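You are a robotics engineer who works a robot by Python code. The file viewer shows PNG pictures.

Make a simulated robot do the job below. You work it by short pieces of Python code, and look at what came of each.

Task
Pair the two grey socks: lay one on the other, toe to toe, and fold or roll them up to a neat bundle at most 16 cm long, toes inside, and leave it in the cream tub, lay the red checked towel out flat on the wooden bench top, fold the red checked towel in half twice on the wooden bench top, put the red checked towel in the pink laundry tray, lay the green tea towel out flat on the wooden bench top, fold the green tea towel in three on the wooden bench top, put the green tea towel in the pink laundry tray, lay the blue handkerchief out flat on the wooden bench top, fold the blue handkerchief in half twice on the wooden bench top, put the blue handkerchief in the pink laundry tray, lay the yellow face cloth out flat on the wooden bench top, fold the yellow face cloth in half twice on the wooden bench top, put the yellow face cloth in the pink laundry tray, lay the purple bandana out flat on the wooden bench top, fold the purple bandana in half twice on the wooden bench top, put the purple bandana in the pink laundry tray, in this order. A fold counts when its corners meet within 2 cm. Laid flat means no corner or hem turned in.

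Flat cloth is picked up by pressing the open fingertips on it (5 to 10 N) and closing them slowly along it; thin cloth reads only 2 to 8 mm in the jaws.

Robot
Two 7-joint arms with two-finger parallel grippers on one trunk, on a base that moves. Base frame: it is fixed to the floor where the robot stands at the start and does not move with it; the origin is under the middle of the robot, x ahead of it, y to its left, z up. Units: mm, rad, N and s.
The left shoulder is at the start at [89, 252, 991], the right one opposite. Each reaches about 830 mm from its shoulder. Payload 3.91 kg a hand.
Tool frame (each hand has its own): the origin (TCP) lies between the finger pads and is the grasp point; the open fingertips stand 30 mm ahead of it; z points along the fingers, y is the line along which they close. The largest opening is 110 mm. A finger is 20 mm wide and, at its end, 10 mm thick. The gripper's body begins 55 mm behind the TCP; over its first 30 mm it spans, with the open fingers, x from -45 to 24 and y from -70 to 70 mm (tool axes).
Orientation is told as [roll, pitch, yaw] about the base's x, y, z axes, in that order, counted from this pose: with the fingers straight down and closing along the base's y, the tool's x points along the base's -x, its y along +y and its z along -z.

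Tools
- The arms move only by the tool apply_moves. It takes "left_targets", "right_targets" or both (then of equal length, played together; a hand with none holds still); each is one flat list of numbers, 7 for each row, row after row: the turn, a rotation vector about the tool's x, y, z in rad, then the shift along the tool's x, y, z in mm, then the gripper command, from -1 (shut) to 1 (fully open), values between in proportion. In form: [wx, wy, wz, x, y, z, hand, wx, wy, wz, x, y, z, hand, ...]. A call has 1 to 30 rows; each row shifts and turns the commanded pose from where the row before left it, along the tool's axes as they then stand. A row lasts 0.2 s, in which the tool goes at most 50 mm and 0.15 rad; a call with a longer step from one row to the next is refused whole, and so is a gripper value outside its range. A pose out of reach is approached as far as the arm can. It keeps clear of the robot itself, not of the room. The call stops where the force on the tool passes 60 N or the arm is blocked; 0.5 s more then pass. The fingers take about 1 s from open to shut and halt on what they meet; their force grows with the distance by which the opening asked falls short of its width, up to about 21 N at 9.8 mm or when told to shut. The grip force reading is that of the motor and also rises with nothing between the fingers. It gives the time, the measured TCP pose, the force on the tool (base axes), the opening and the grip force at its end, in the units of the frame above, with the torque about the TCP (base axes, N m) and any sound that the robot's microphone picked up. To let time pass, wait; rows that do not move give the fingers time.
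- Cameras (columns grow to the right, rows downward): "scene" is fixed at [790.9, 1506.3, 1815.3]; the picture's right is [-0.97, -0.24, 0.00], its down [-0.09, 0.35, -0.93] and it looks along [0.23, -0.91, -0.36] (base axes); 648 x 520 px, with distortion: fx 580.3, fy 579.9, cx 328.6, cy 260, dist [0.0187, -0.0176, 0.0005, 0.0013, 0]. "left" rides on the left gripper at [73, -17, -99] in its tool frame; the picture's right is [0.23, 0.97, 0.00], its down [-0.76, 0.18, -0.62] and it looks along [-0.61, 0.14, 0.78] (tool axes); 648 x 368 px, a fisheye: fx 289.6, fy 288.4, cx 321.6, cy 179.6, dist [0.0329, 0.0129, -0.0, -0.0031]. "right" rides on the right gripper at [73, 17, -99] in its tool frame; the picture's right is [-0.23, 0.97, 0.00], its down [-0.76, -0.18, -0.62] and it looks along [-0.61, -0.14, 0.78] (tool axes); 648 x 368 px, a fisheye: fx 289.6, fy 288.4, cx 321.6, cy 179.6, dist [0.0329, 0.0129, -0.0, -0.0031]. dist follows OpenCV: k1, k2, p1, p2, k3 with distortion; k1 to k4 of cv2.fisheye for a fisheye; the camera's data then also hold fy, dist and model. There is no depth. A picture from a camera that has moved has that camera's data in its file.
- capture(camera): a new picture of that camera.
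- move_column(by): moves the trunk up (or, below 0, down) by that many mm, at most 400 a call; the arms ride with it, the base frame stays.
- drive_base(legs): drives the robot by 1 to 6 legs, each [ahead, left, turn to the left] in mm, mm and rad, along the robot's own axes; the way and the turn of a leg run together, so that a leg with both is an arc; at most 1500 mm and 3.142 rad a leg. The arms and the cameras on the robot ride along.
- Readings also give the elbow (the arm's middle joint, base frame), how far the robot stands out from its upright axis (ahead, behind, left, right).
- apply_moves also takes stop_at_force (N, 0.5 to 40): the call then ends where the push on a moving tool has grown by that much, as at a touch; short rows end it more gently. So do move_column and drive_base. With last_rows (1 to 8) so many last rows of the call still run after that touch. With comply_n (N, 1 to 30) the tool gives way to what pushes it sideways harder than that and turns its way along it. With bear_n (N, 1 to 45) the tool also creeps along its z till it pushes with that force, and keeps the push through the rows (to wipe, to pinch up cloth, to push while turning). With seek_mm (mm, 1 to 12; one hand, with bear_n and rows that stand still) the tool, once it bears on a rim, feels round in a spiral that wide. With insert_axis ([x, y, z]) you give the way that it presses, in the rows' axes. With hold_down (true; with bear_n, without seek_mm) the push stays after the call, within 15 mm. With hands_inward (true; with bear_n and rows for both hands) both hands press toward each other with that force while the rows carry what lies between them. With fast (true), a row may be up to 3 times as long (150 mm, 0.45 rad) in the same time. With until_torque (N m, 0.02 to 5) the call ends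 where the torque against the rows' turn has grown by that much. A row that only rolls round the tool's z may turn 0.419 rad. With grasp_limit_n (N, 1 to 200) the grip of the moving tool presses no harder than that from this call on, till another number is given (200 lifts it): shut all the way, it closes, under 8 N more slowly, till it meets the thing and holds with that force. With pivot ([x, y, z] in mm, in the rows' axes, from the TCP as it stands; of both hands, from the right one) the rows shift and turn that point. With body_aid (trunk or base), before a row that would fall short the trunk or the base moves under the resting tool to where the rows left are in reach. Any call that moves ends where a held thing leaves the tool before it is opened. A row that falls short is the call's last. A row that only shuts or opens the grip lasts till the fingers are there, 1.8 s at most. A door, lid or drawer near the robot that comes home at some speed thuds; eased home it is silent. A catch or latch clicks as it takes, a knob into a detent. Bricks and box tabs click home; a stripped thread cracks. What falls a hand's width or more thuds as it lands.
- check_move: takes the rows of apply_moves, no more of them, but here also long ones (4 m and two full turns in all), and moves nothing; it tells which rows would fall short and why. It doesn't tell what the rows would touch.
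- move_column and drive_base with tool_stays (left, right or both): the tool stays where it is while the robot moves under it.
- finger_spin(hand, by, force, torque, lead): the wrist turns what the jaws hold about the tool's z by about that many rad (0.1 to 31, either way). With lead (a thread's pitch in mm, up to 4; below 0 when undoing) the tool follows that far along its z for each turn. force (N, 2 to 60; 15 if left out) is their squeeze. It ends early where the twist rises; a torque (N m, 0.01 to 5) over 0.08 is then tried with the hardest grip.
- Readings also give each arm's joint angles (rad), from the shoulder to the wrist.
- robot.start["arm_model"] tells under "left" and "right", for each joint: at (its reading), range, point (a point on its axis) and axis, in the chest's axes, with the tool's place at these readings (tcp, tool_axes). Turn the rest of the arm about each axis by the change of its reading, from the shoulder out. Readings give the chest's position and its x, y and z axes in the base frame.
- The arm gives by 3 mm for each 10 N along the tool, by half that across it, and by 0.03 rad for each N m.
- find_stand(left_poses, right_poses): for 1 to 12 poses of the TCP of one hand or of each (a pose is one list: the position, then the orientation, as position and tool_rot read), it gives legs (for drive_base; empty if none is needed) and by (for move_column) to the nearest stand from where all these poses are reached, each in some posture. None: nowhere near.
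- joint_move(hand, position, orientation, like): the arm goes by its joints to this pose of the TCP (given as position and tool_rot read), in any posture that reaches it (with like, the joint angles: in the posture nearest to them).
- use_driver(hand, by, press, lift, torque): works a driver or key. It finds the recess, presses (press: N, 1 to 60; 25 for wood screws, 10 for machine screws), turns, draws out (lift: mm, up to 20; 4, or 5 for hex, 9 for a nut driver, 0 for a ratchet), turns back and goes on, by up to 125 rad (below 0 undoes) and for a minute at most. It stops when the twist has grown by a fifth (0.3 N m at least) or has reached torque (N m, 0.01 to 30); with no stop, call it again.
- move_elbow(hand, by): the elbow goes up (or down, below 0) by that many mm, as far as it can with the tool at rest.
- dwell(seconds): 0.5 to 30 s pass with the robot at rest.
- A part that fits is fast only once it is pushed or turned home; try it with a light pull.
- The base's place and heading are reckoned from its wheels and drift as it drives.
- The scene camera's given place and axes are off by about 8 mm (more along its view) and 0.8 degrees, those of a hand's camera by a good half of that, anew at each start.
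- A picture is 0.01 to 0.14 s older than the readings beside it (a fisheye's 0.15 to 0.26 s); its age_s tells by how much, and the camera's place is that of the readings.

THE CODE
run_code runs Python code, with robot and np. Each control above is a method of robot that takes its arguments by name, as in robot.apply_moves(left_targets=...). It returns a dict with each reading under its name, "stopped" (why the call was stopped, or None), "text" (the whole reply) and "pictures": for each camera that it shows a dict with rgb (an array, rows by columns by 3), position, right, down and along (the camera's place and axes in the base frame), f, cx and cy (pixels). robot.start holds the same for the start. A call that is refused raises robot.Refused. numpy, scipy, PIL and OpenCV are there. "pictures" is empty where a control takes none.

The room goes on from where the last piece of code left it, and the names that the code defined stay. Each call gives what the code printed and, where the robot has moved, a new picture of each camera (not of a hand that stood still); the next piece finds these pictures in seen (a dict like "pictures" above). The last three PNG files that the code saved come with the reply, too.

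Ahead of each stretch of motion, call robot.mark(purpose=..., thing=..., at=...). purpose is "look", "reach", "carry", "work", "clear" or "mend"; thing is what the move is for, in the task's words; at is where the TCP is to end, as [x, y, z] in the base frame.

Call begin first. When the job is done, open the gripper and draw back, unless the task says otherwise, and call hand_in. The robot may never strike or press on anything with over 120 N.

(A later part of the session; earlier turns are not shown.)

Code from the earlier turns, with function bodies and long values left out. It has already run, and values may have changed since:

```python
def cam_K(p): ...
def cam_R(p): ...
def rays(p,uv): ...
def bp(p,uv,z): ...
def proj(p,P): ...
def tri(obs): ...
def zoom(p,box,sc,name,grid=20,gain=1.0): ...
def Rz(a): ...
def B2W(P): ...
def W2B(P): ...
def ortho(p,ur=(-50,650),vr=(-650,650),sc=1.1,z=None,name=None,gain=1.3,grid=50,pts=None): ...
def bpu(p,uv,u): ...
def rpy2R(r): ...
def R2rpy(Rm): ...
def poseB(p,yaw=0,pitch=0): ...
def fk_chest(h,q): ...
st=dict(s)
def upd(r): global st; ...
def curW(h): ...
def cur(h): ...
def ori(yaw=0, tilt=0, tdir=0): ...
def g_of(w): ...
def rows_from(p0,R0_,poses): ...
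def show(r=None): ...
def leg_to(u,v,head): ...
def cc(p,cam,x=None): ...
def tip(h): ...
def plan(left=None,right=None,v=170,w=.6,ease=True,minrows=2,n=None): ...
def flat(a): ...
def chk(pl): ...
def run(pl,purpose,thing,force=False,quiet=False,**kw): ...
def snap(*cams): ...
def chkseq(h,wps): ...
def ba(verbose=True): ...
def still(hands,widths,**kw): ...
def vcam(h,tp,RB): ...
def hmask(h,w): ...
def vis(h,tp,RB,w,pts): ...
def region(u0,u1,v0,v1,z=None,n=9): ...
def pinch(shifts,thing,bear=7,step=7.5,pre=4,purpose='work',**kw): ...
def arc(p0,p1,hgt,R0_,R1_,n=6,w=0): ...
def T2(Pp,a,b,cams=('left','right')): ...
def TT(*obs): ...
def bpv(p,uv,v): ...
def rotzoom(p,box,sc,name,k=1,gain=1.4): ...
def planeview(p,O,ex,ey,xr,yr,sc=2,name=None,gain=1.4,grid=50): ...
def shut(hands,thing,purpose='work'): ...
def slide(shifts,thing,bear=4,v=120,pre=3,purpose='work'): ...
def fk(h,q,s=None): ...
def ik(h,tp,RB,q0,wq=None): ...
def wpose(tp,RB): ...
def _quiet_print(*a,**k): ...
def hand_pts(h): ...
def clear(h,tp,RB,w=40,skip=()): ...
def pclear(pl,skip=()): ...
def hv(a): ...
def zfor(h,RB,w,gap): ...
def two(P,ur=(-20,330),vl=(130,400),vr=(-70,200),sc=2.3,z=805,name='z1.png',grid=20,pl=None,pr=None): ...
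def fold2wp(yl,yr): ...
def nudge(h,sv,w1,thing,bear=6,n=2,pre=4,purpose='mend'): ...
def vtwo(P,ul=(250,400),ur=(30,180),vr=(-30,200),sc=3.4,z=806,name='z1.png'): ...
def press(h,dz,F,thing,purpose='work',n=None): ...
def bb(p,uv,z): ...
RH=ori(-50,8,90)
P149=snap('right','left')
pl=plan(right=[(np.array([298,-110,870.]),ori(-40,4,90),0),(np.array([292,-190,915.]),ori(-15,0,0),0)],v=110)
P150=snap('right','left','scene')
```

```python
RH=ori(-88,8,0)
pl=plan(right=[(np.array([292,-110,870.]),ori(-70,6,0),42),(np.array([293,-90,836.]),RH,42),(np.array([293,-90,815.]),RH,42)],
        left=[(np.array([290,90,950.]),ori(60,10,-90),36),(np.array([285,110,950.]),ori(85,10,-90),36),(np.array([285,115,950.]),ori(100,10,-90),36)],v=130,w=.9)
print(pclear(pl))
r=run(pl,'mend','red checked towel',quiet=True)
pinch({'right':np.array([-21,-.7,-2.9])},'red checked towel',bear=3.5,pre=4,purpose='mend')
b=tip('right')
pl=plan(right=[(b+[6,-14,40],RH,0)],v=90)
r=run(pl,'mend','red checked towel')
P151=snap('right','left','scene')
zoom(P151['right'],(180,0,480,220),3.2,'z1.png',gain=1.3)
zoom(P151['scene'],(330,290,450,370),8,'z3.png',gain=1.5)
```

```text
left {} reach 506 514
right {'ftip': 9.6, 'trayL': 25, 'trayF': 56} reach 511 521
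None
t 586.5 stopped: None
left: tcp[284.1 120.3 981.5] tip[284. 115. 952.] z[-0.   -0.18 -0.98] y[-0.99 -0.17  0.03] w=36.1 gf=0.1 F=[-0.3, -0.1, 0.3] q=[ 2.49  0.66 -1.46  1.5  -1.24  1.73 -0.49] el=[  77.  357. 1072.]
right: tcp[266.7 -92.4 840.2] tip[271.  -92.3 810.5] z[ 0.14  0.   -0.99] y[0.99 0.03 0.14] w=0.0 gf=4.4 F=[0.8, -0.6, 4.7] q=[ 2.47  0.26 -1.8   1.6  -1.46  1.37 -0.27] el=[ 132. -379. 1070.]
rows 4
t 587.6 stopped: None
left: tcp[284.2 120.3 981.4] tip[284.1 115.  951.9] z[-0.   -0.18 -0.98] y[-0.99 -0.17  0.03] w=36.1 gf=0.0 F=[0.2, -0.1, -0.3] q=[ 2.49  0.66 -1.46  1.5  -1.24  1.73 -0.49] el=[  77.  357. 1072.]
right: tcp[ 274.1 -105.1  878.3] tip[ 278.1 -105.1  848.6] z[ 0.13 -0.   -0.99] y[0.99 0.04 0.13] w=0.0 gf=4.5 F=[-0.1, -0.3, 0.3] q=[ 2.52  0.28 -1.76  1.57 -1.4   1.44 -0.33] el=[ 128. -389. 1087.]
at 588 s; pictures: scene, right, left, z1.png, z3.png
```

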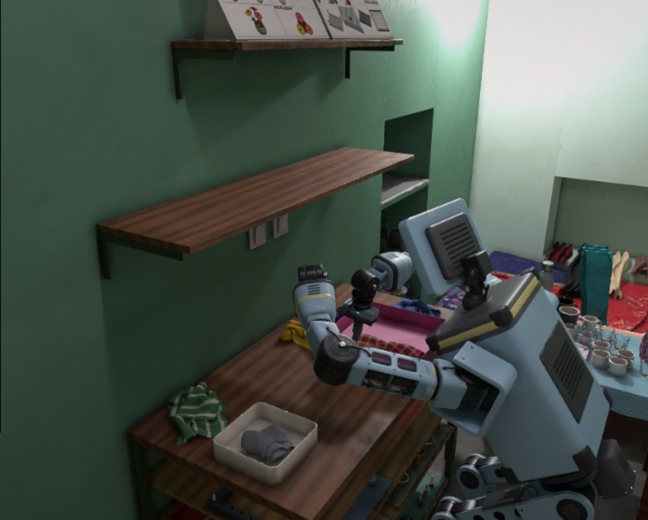

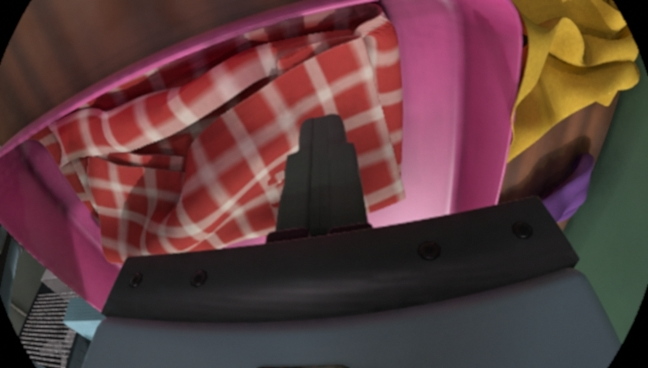

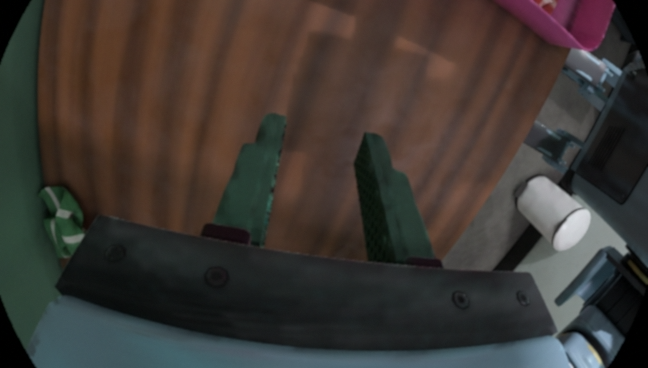

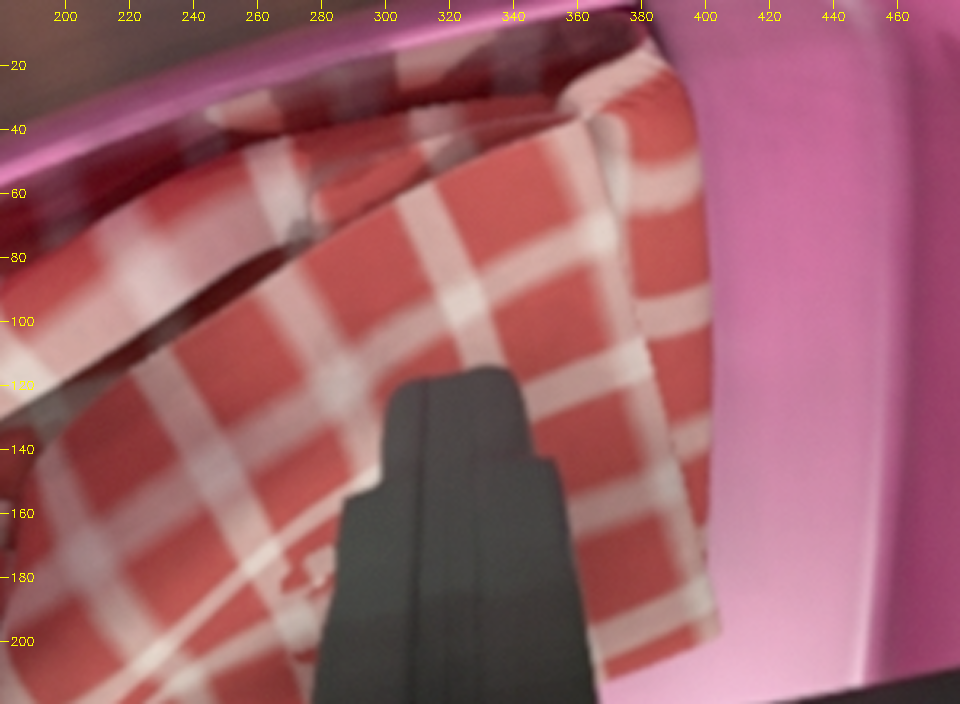

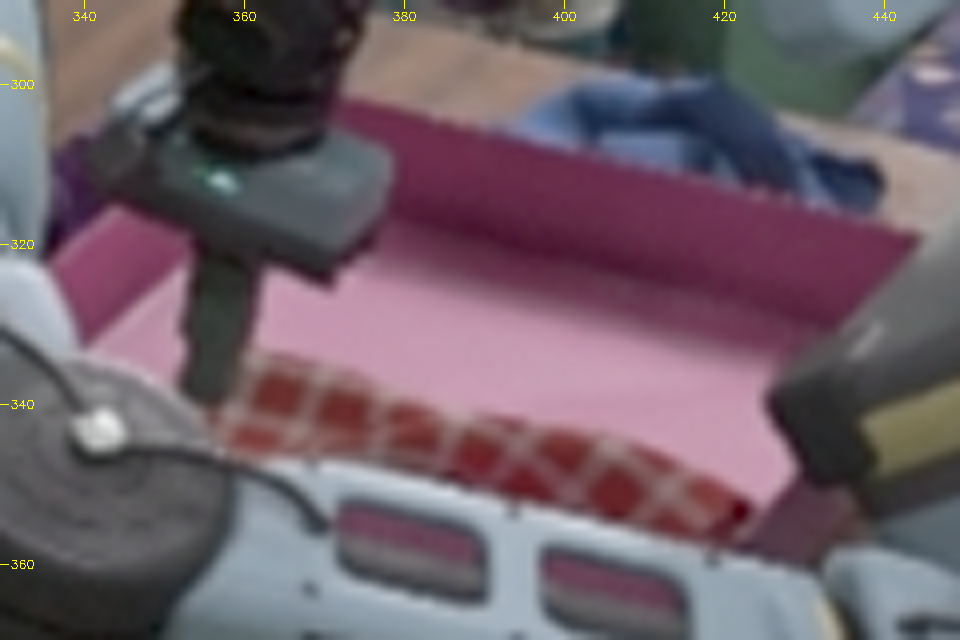

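```python
ortho(cc(P151['right'],'right'),(50,350),(-230,-20),3.2,815,'z2.png',1.5,20)
print(W2B(cc(P151['right'],'right')['position']))
```

```text
[273.21425562 -32.6722155  978.80118164]
at 588 s; pictures: z2.png
```

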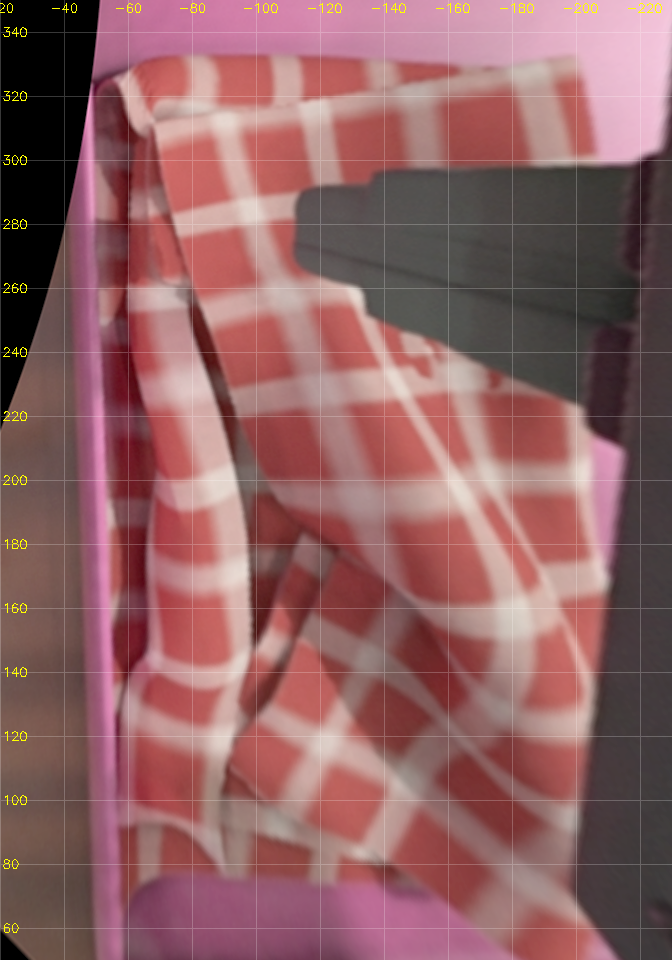

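```python
RLs=ori(2,0,0)
pl=plan(right=[(np.array([255,-200,930.]),ori(-80,4,0),30),(np.array([215,-310,960.]),ori(-70,0,0),60),(np.array([205,-330,965.]),ori(-70,0,0),60)],
        left=[(np.array([295,70,950.]),ori(65,8,-90),36),(np.array([320,-60,915.]),ori(15,3,-90),36),(np.array([327,-88,850.]),RLs,36)],v=170,w=.9)
print(pclear(pl))
r=run(pl,'mend','red checked towel')
P152=snap('right','left')
ortho(cc(P152['left'],'left'),(240,390),(-220,-20),4.6,812,'z3.png',1.5,20)
```

```text
left {'ftip': 49.0, 'trayL': 3, 'trayF': 44} reach 507 584
right {'trayL': 46, 'ftip': 52.3} reach 439 495
None
rows 15
t 591.2 stopped: None
left: tcp[328.7 -88.8 878.4] tip[328.9 -88.8 848.4] z[ 0.01 -0.   -1.  ] y[-0.04  1.   -0.  ] w=36.1 gf=0.1 F=[-0.5, 0.2, -0.9] q=[ 2.34  0.   -1.52  1.01 -1.49  1.68 -2.1 ] el=[ 138.  155. 1035.]
right: tcp[ 205.5 -330.   996.4] tip[ 205.5 -330.1  966.4] z[-0. -0. -1.] y[ 0.94  0.34 -0.  ] w=60.0 gf=0.1 F=[-0.4, -0.3, 0.4] q=[ 2.72  0.88 -1.63  1.83 -1.17  1.82 -0.92] el=[  21. -563. 1105.]
at 591 s; pictures: scene, right, left, z3.png
```

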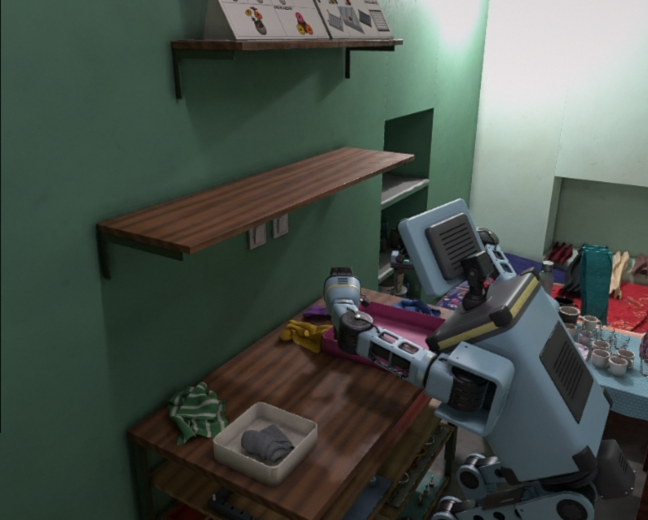

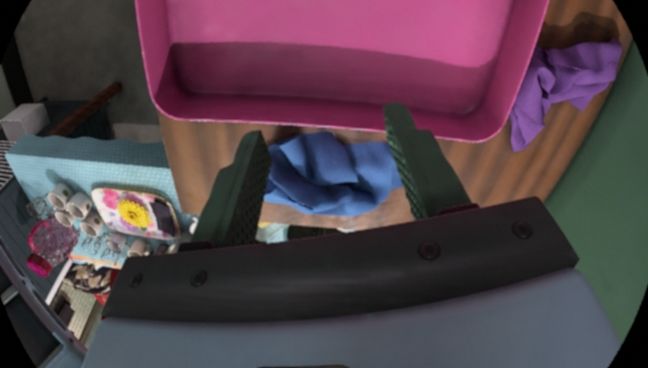

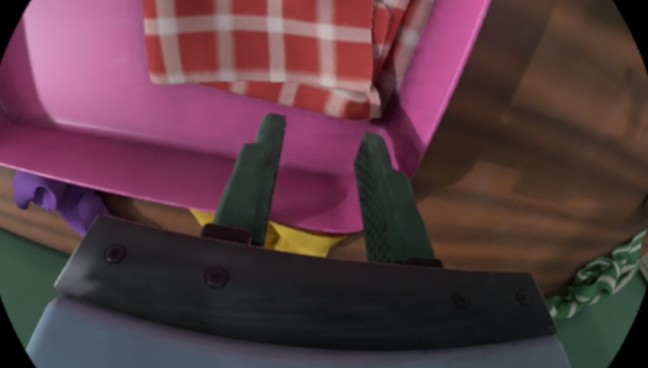

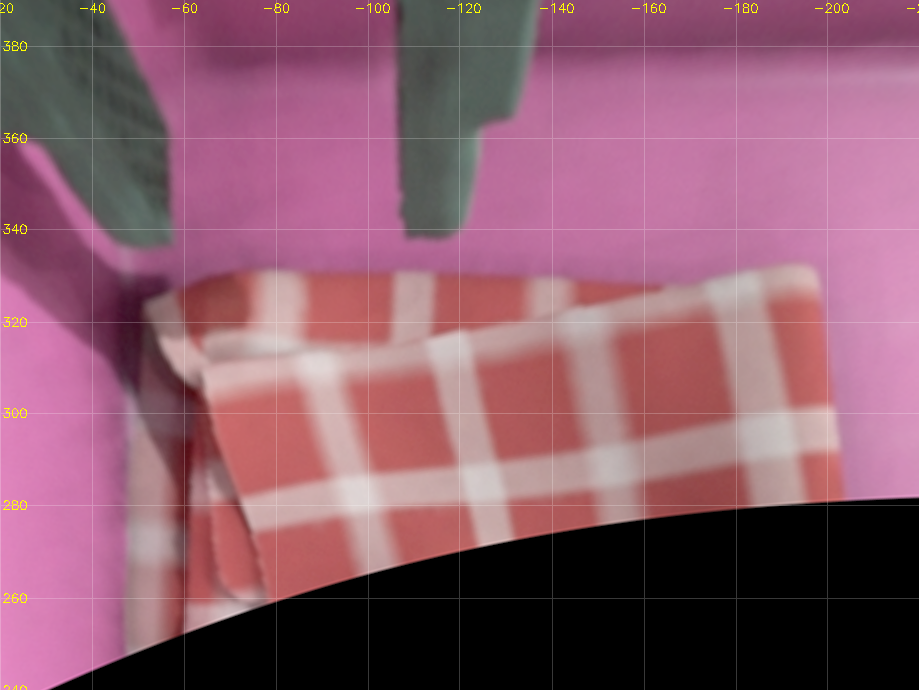

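```python
pl=plan(left=[(np.array([325,-91,809.]),RLs,36)],v=90)
r=run(pl,'mend','red checked towel',quiet=True)
pinch({'left':np.array([-.6,14,0.])},'red checked towel',bear=7,pre=4,purpose='mend')
P153=snap('left')
zoom(P153['left'],(180,0,480,220),3.2,'z1.png',gain=1.3)
```

```text
t 594.7 stopped: None
left: tcp[324.4 -77.1 836.5] tip[324.4 -77.1 806.5] z[ 0.  0. -1.] y[-0.04  1.    0.  ] w=0.0 gf=3.6 F=[-0.1, -0.9, 6.2] q=[ 2.27  0.06 -1.55  1.1  -1.52  1.62 -2.07] el=[ 142.  170. 1009.]
right: tcp[ 205.2 -330.   996.5] tip[ 205.2 -330.1  966.5] z[-0. -0. -1.] y[ 0.94  0.34 -0.  ] w=60.0 gf=0.0 F=[0.0, -0.4, 0.0] q=[ 2.72  0.88 -1.63  1.83 -1.17  1.82 -0.92] el=[  21. -563. 1105.]
at 595 s; pictures: scene, left, z1.png
```

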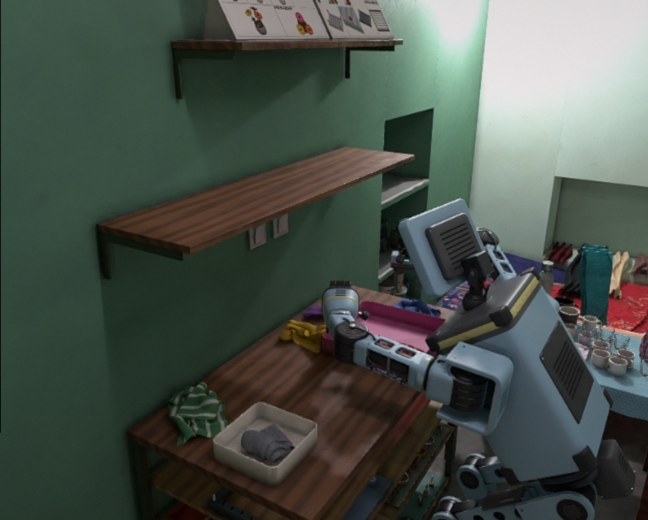

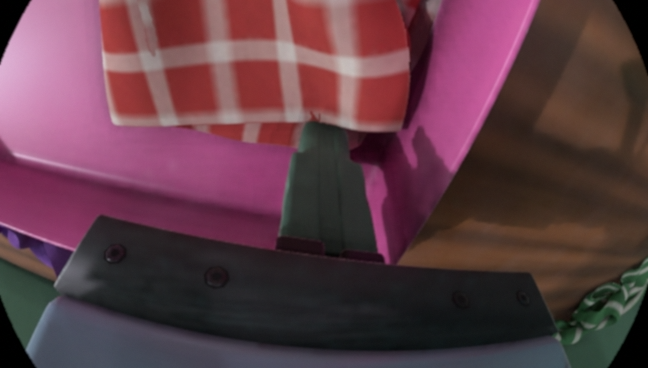

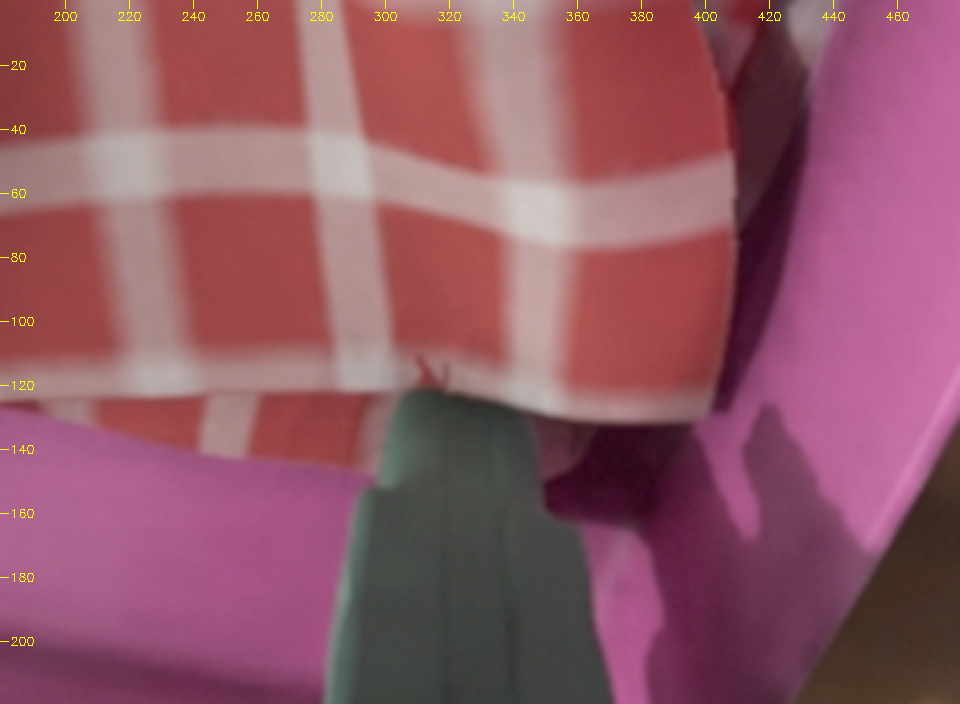

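```python
RRg=ori(15,0,0); RLp=ori(92,3,180)
pl=plan(left=[(np.array([325,-78,880.]),ori(10,0,0),20),(np.array([320,-50,905.]),ori(60,2,180),40),(np.array([315,-45,905.]),RLp,46)],
        right=[(np.array([195,-290,950.]),ori(-50,0,0),62),(np.array([176,-190,910.]),ori(-5,0,0),62),(np.array([172,-160,872.]),RRg,62)],v=150,w=.9)
print(pclear(pl))
r=run(pl,'mend','red checked towel')
P154=snap('right','left')
ortho(cc(P154['right'],'right'),(60,330),(-240,-20),3.4,830,'z2.png',1.5,20)
ortho(cc(P154['left'],'left'),(100,370),(-240,-20),3.4,830,'z3.png',1.5,20)
```

```text
left {'ftip': 13.6, 'trayL': 5, 'trayF': 42} reach 574 585
right {} reach 410 438
None
rows 15
t 598.2 stopped: None
left: tcp[316.3 -44.3 931.2] tip[314.8 -44.2 901.2] z[-0.05  0.   -1.  ] y[-1.   -0.03  0.05] w=45.5 gf=0.0 F=[-0.6, -0.8, -0.1] q=[ 2.42  0.11 -1.51  1.09 -1.38  1.78 -0.55] el=[ 136.  189. 1064.]
right: tcp[ 171.4 -159.6  901.4] tip[ 171.4 -159.7  871.4] z[ 0. -0. -1.] y[-0.26  0.96 -0.  ] w=62.2 gf=0.1 F=[-0.2, 0.5, 0.8] q=[ 2.47  0.51 -1.55  1.96 -1.31  1.62 -1.95] el=[ 111. -459. 1067.]
at 598 s; pictures: scene, right, left, z2.png, z3.png
```

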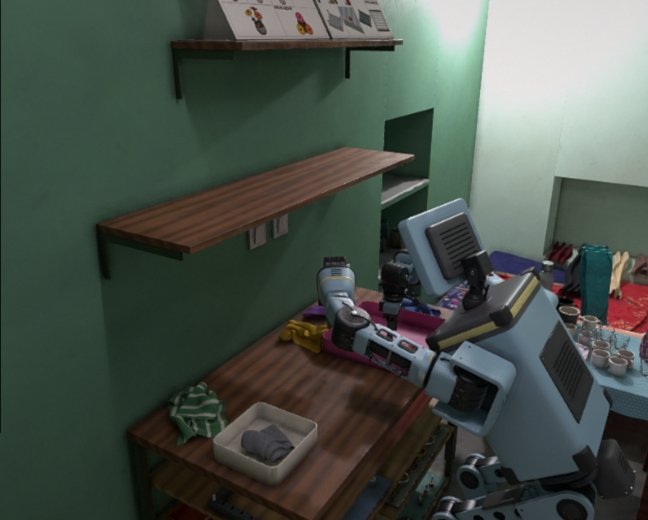

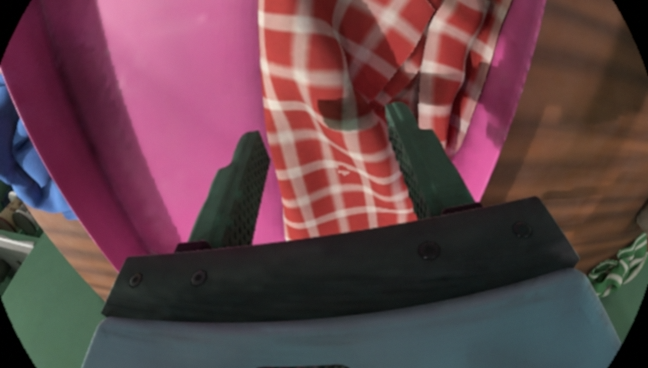

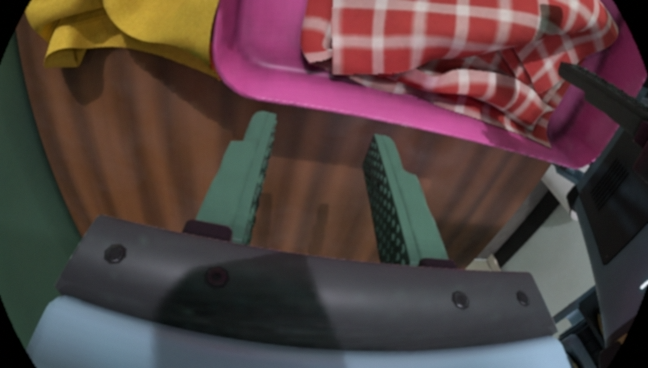

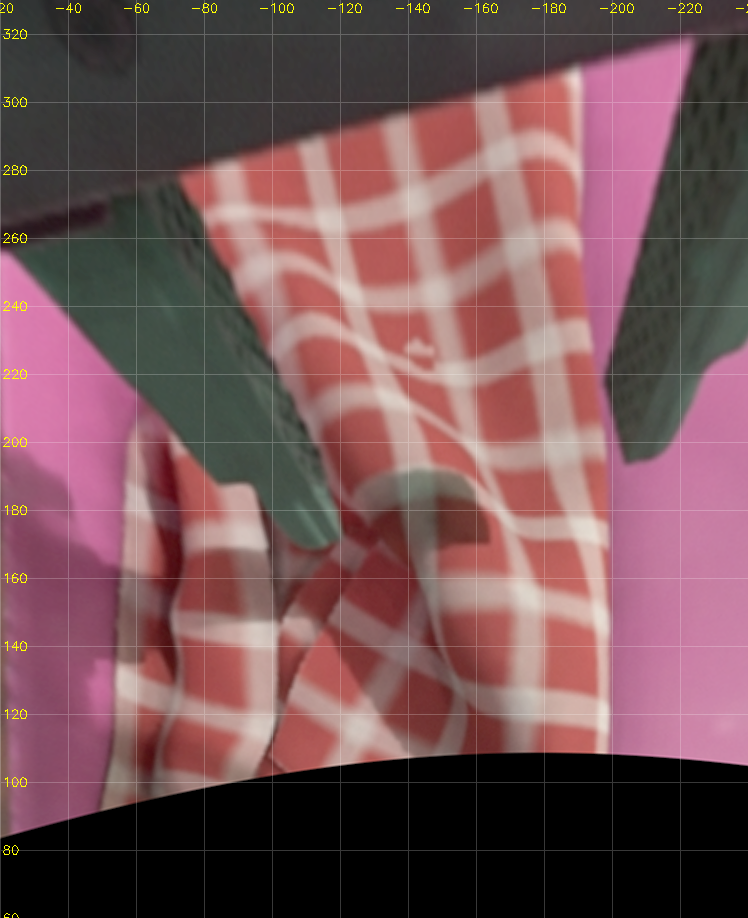

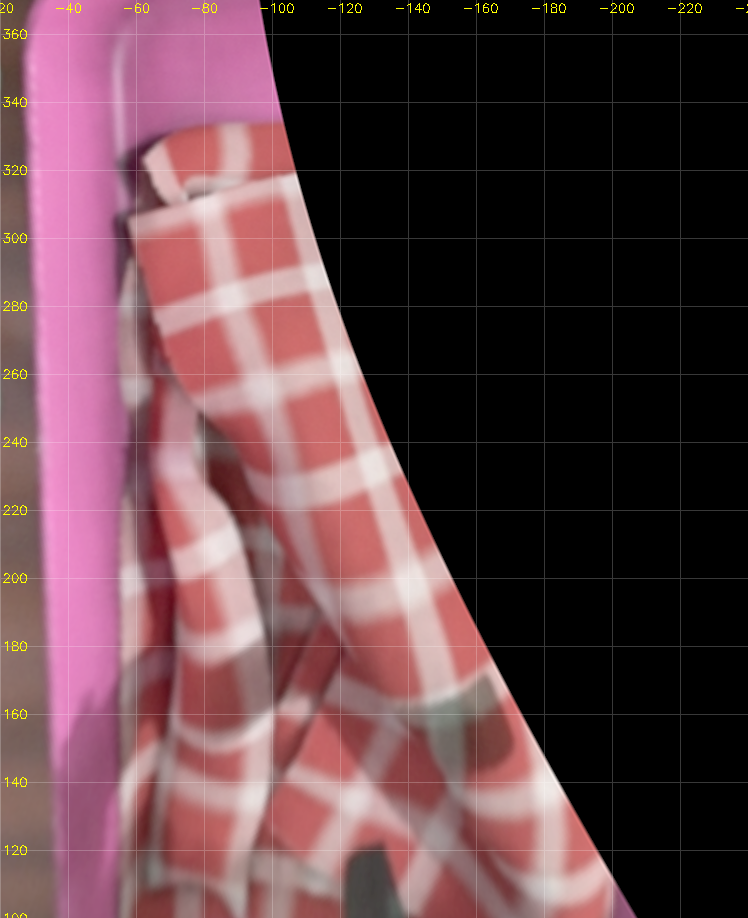

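```python
RRg=ori(26,0,0)
pl=plan(right=[(np.array([178,-148,850.]),RRg,58),(np.array([178,-148,819.]),RRg,58)],v=90)
r=run(pl,'mend','red checked towel',quiet=True)
pl=plan(right=[(None,None,8)],n=4,ease=False); r=run(pl,'mend','red checked towel',quiet=True)
still(['right'],[0])
if st['right_width']>1.2:
    pl=plan(right=[(np.array([184,-175,880.]),RRg,0),(np.array([200,-265,925.]),ori(15,8,90),0)],v=110)
    r=run(pl,'mend','red checked towel')
P155=snap('right','left','scene')
ortho(cc(P155['left'],'left'),(100,370),(-240,-20),3.4,815,'z3.png',1.5,20)
zoom(P155['scene'],(330,270,450,370),8,'z1.png',gain=1.5)
```

```text
t 602.7 stopped: None
left: tcp[316.4 -44.4 931. ] tip[314.8 -44.2 901. ] z[-0.05  0.   -1.  ] y[-1.   -0.03  0.05] w=45.5 gf=0.1 F=[-0.6, 0.2, 0.5] q=[ 2.42  0.11 -1.51  1.09 -1.38  1.78 -0.55] el=[ 136.  189. 1064.]
right: tcp[ 178.7 -147.8  849.5] tip[ 178.7 -147.6  819.5] z[-0.    0.01 -1.  ] y[-0.43  0.9   0.01] w=4.0 gf=16.7 F=[-0.2, -0.6, 0.4] q=[ 2.36  0.48 -1.59  1.95 -1.42  1.56 -2.11] el=[ 120. -452. 1034.]
rows 10
t 605.3 stopped: None
left: tcp[316.5 -44.3 931. ] tip[314.9 -44.2 901. ] z[-0.05  0.   -1.  ] y[-1.   -0.03  0.05] w=45.5 gf=0.0 F=[-0.2, 0.2, 0.4] q=[ 2.41  0.11 -1.5   1.09 -1.38  1.78 -0.55] el=[ 136.  189. 1064.]
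right: tcp[ 198.4 -268.5  955.3] tip[ 198.4 -264.4  925.6] z[-0.    0.14 -0.99] y[-0.26  0.96  0.13] w=3.7 gf=16.3 F=[0.9, -0.1, -1.3] q=[ 2.48  0.84 -1.44  1.92 -1.22  1.69 -2.26] el=[  50. -551. 1060.]
at 605 s; pictures: scene, right, z3.png, z1.png
```

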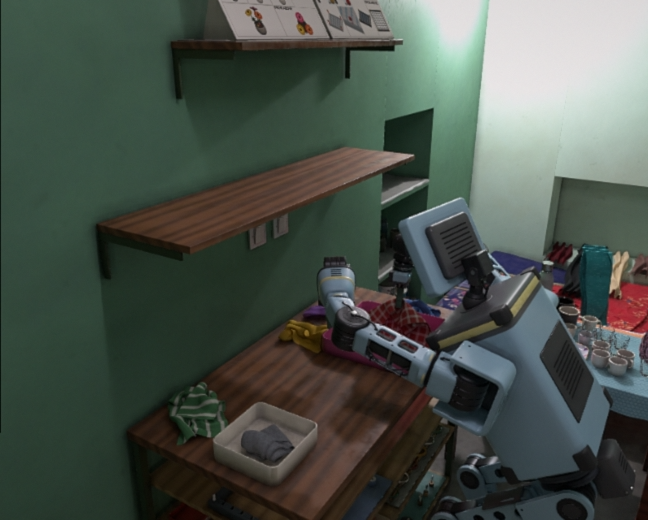

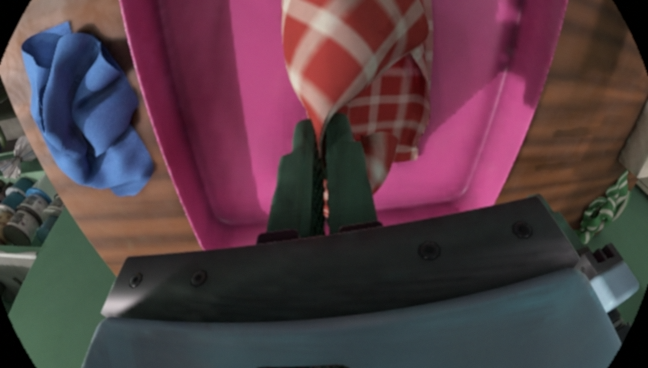

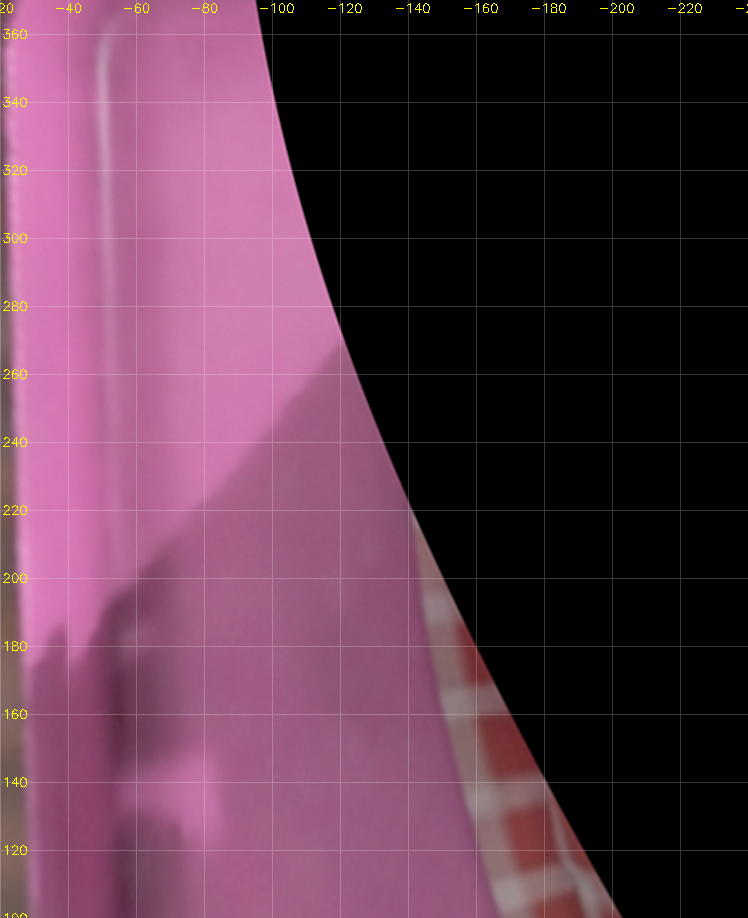

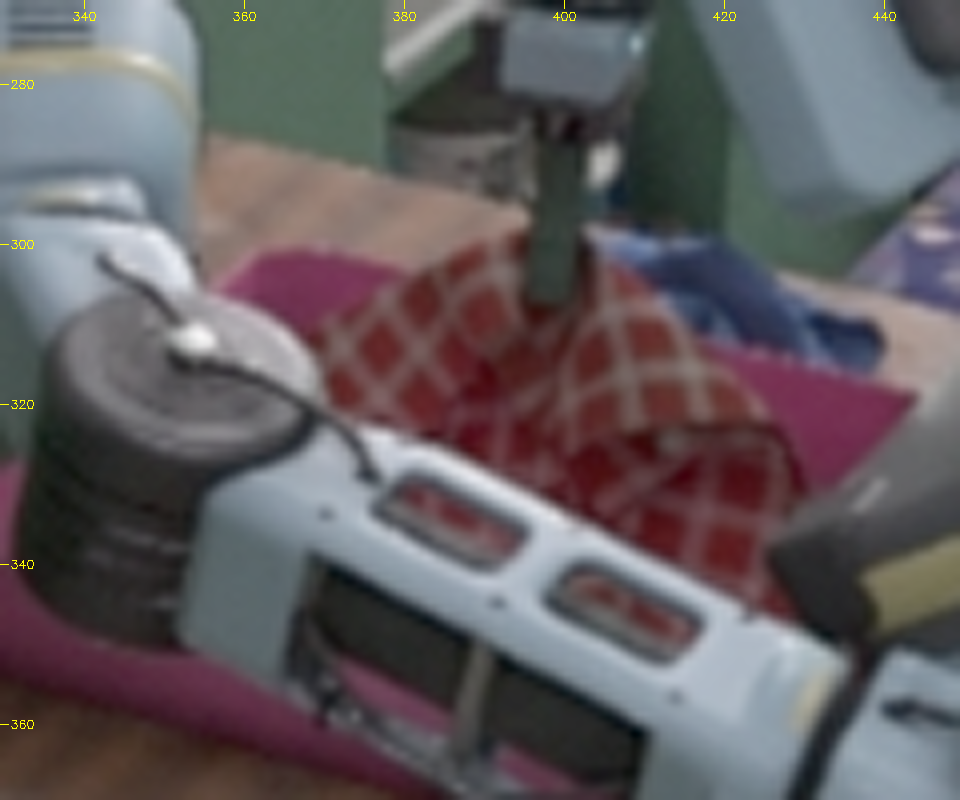

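```python
ortho(cc(P155['right'],'right'),(150,400),(-300,-60),3.8,810,'z2.png',1.5,20)
zoom(P155['right'],(300,40,480,220),5,'z1.png',gain=1.4)
```

```text
at 605 s; pictures: z2.png, z1.png
```

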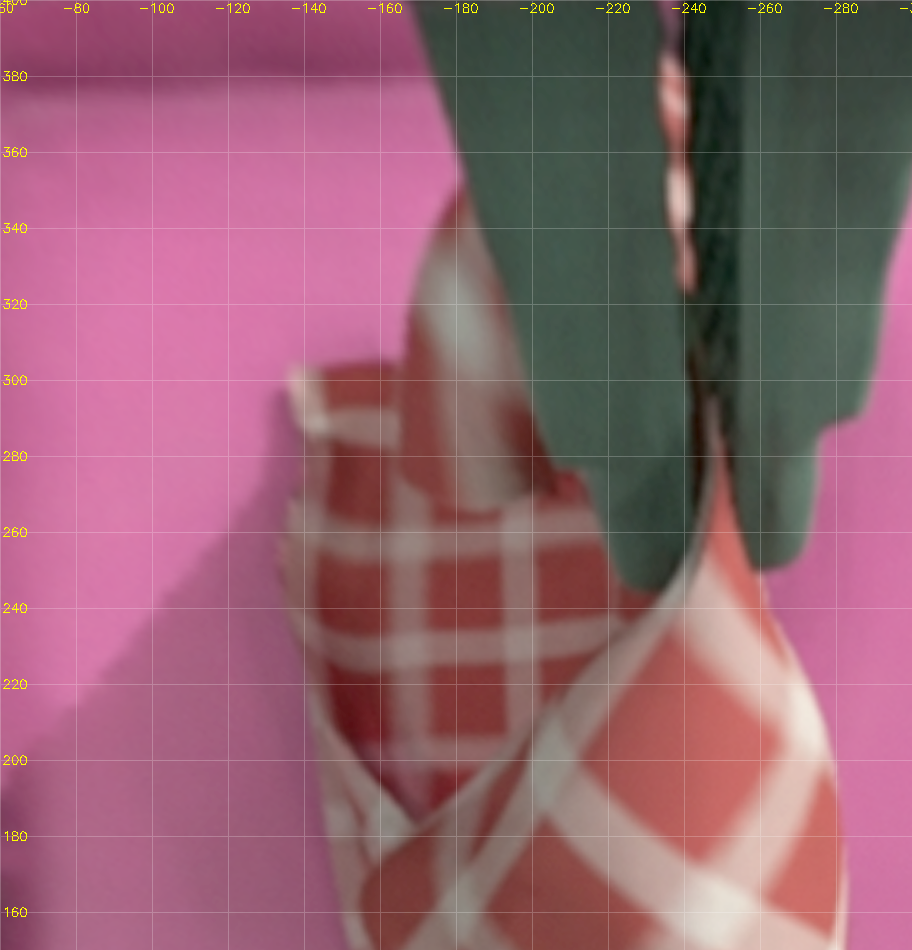

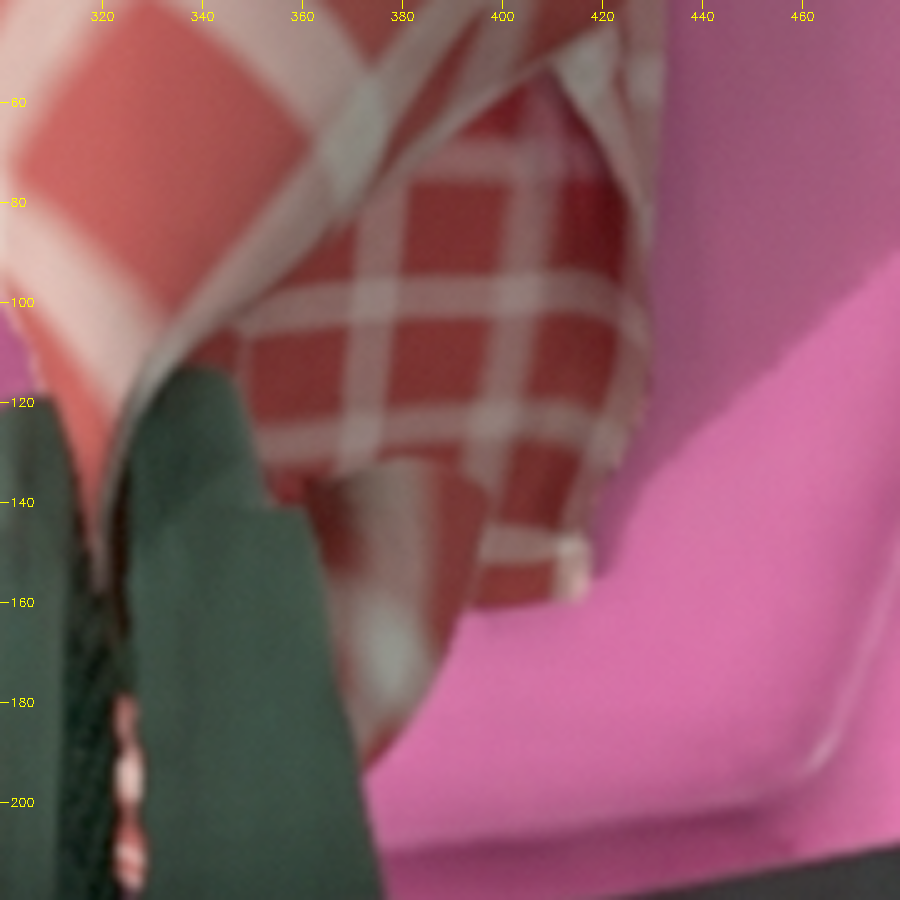

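```python
RLp=ori(90,3,180)
pl=plan(left=[(np.array([296,-135,880.]),RLp,46),(np.array([286,-149,845.]),RLp,46),(np.array([286,-149,810.]),RLp,46)],v=130)
print(pclear(pl))
r=run(pl,'mend','red checked towel',quiet=True)
pinch({'left':np.array([-23,0,1.2])},'red checked towel',bear=7,pre=4,purpose='mend')
P156=snap('left','right')
zoom(P156['left'],(180,0,480,220),3.2,'z1.png',gain=1.3)
```

```text
left {'ftip': 7.3, 'trayL': 40, 'trayF': 39} reach 577 595
None
t 610.3 stopped: None
left: tcp[ 263.  -149.2  835.8] tip[ 261.3 -149.3  805.9] z[-0.06 -0.   -1.  ] y[-1.   -0.    0.06] w=8.5 gf=2.2 F=[1.8, -1.0, 5.8] q=[ 2.27 -0.07 -1.56  1.15 -1.46  1.62 -0.36] el=[ 137.  127. 1015.]
right: tcp[ 197.4 -267.3  955.7] tip[ 197.4 -263.2  926. ] z[-0.    0.14 -0.99] y[-0.26  0.96  0.13] w=3.7 gf=16.6 F=[-0.4, -0.4, 0.2] q=[ 2.48  0.84 -1.44  1.92 -1.22  1.69 -2.26] el=[  50. -551. 1060.]
at 610 s; pictures: scene, left, z1.png
```

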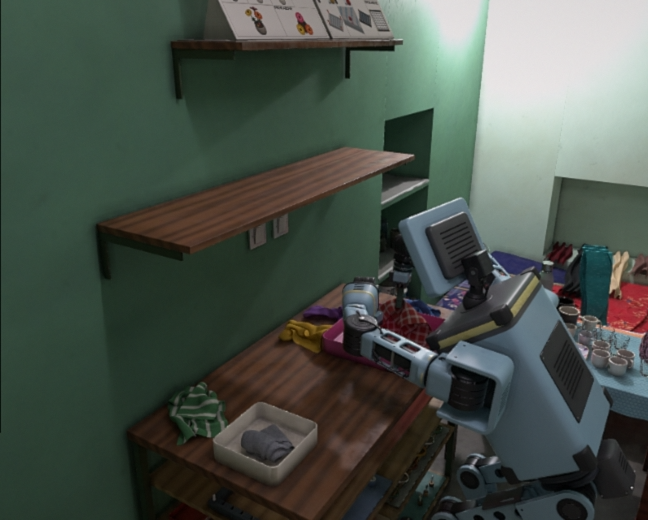

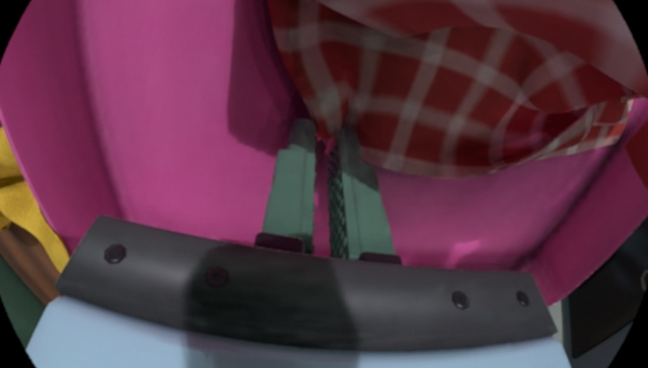

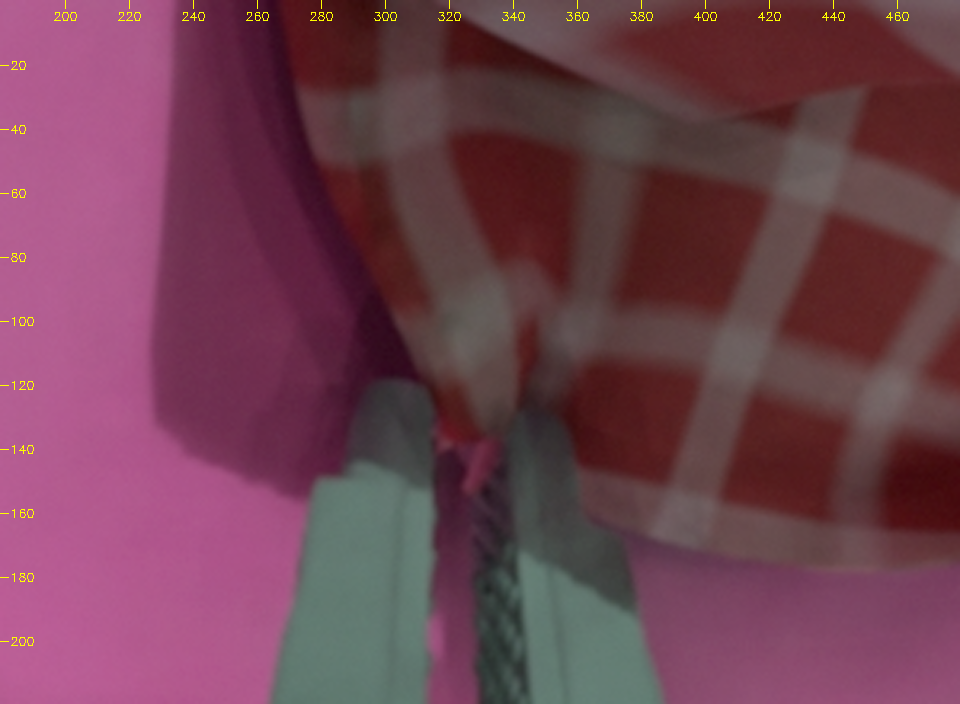

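```python
pl=plan(left=[(np.array([262,-146,812.]),RLp,0),(np.array([268,-110,870.]),ori(90,8,-90),0)],right=[(np.array([198,-275,915.]),None,0),(np.array([200,-325,880.]),ori(10,0,0),0)],v=90)
print(pclear(pl))
r=run(pl,'mend','red checked towel')
P157=snap('left','right','scene')
ortho(cc(P157['right'],'right'),(100,400),(-400,-60),2.8,820,'z2.png',1.5,20)
zoom(P157['scene'],(330,270,450,370),8,'z1.png',gain=1.5)
```

```text
left {'ftip': 5.7, 'trayL': 47, 'trayF': 54} reach 532 566
right {'trayR': 48} reach 403 415
None
rows 7
t 612.2 stopped: None
left: tcp[ 268.1 -106.6  897.6] tip[ 268.2 -110.7  867.9] z[ 0.01 -0.14 -0.99] y[-1.    0.01 -0.01] w=2.6 gf=13.1 F=[-1.1, -2.0, 0.2] q=[ 2.34  0.13 -1.46  1.36 -1.43  1.59 -0.34] el=[ 139.  194. 1037.]
right: tcp[ 202.1 -325.8  909.7] tip[ 202.1 -325.7  879.7] z[-0.  0. -1.] y[-0.17  0.99  0.  ] w=3.6 gf=16.9 F=[0.5, 1.9, -0.2] q=[ 2.46  0.94 -1.54  1.97 -1.34  1.72 -2.26] el=[  27. -578. 1043.]
at 612 s; pictures: scene, right, left, z2.png, z1.png
```

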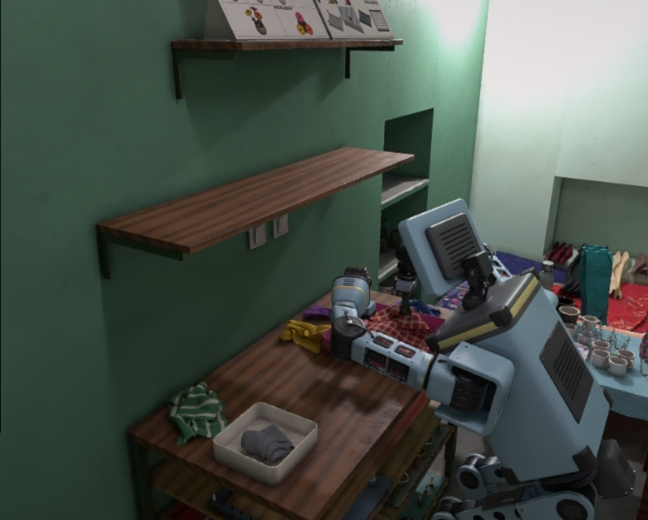

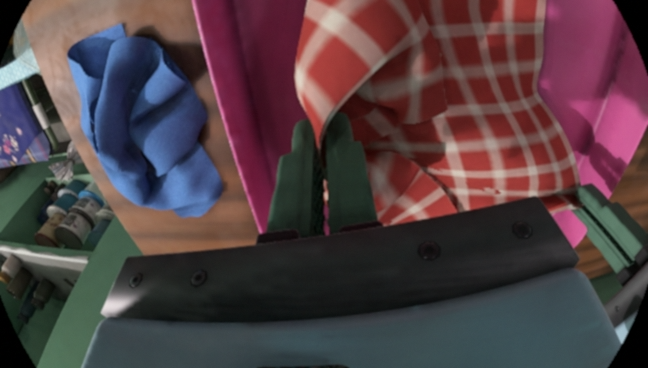

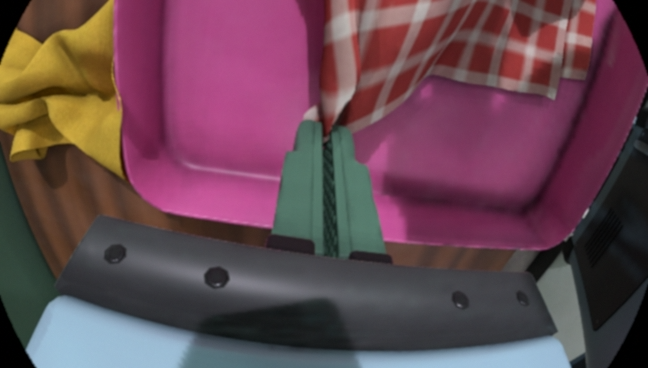

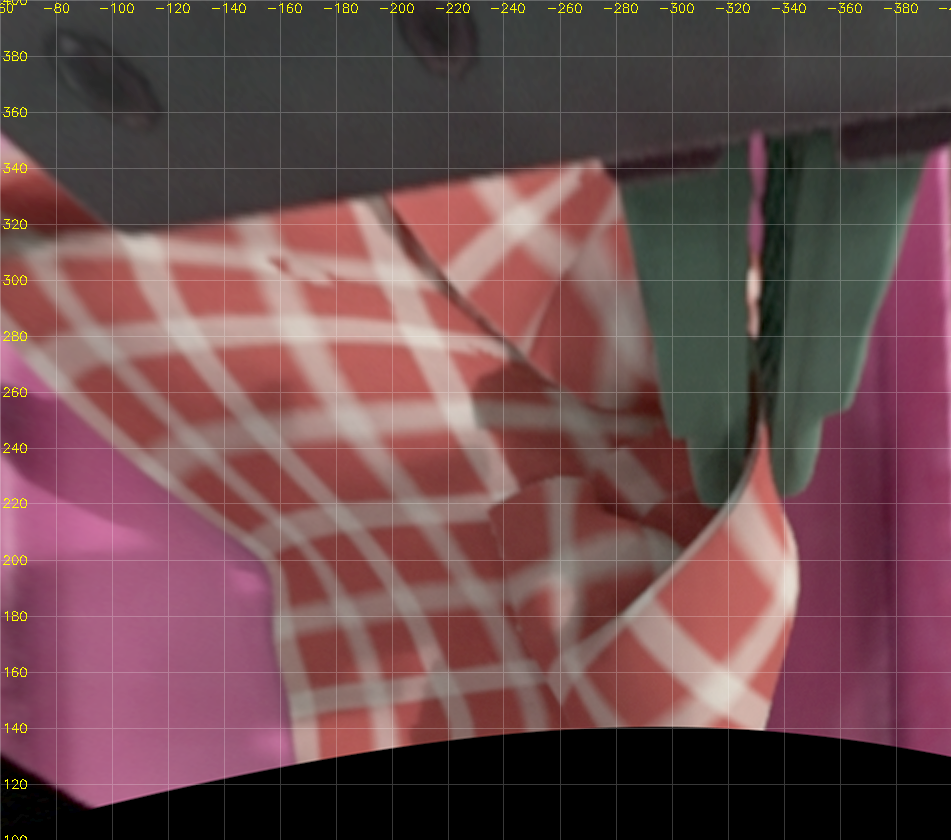

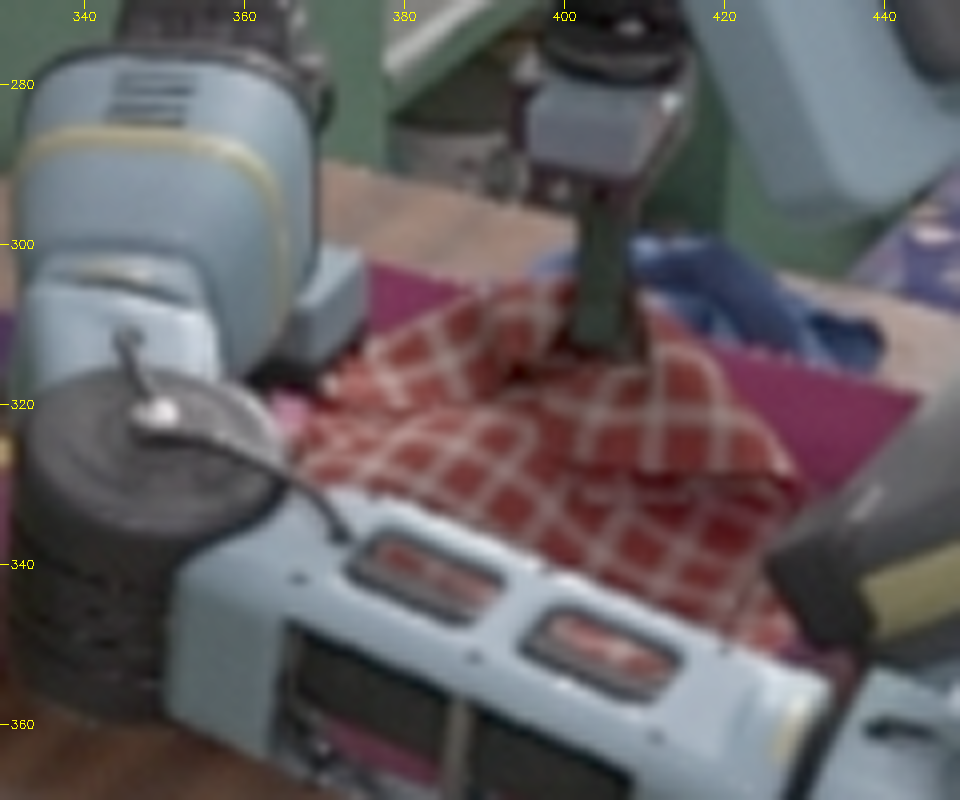

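```python
pl=plan(right=[(np.array([202,-322,882.]),ori(10,0,0),30)],n=2,ease=False)
r=run(pl,'mend','red checked towel',quiet=True)
RLh=ori(120,85,-50); RRv=ori(-110,70,70)
pl=plan(left=[(np.array([262,-110,960.]),ori(95,20,-80),0),(np.array([250,-80,1130.]),ori(108,55,-60),0),(np.array([245,-20,1275.]),RLh,0)],
        right=[(np.array([195,-335,950.]),ori(-10,8,70),50),(np.array([160,-310,1010.]),ori(-60,35,70),70),(np.array([140,-230,1060.]),RRv,80)],v=200,w=.7)
print(pclear(pl)); print(chk(pl))
```

```text
left {'trayL': 50} reach 422 530
right {'trayR': 40} reach 311 417
None
every row is in reach
at 613 s; pictures: scene, right
```

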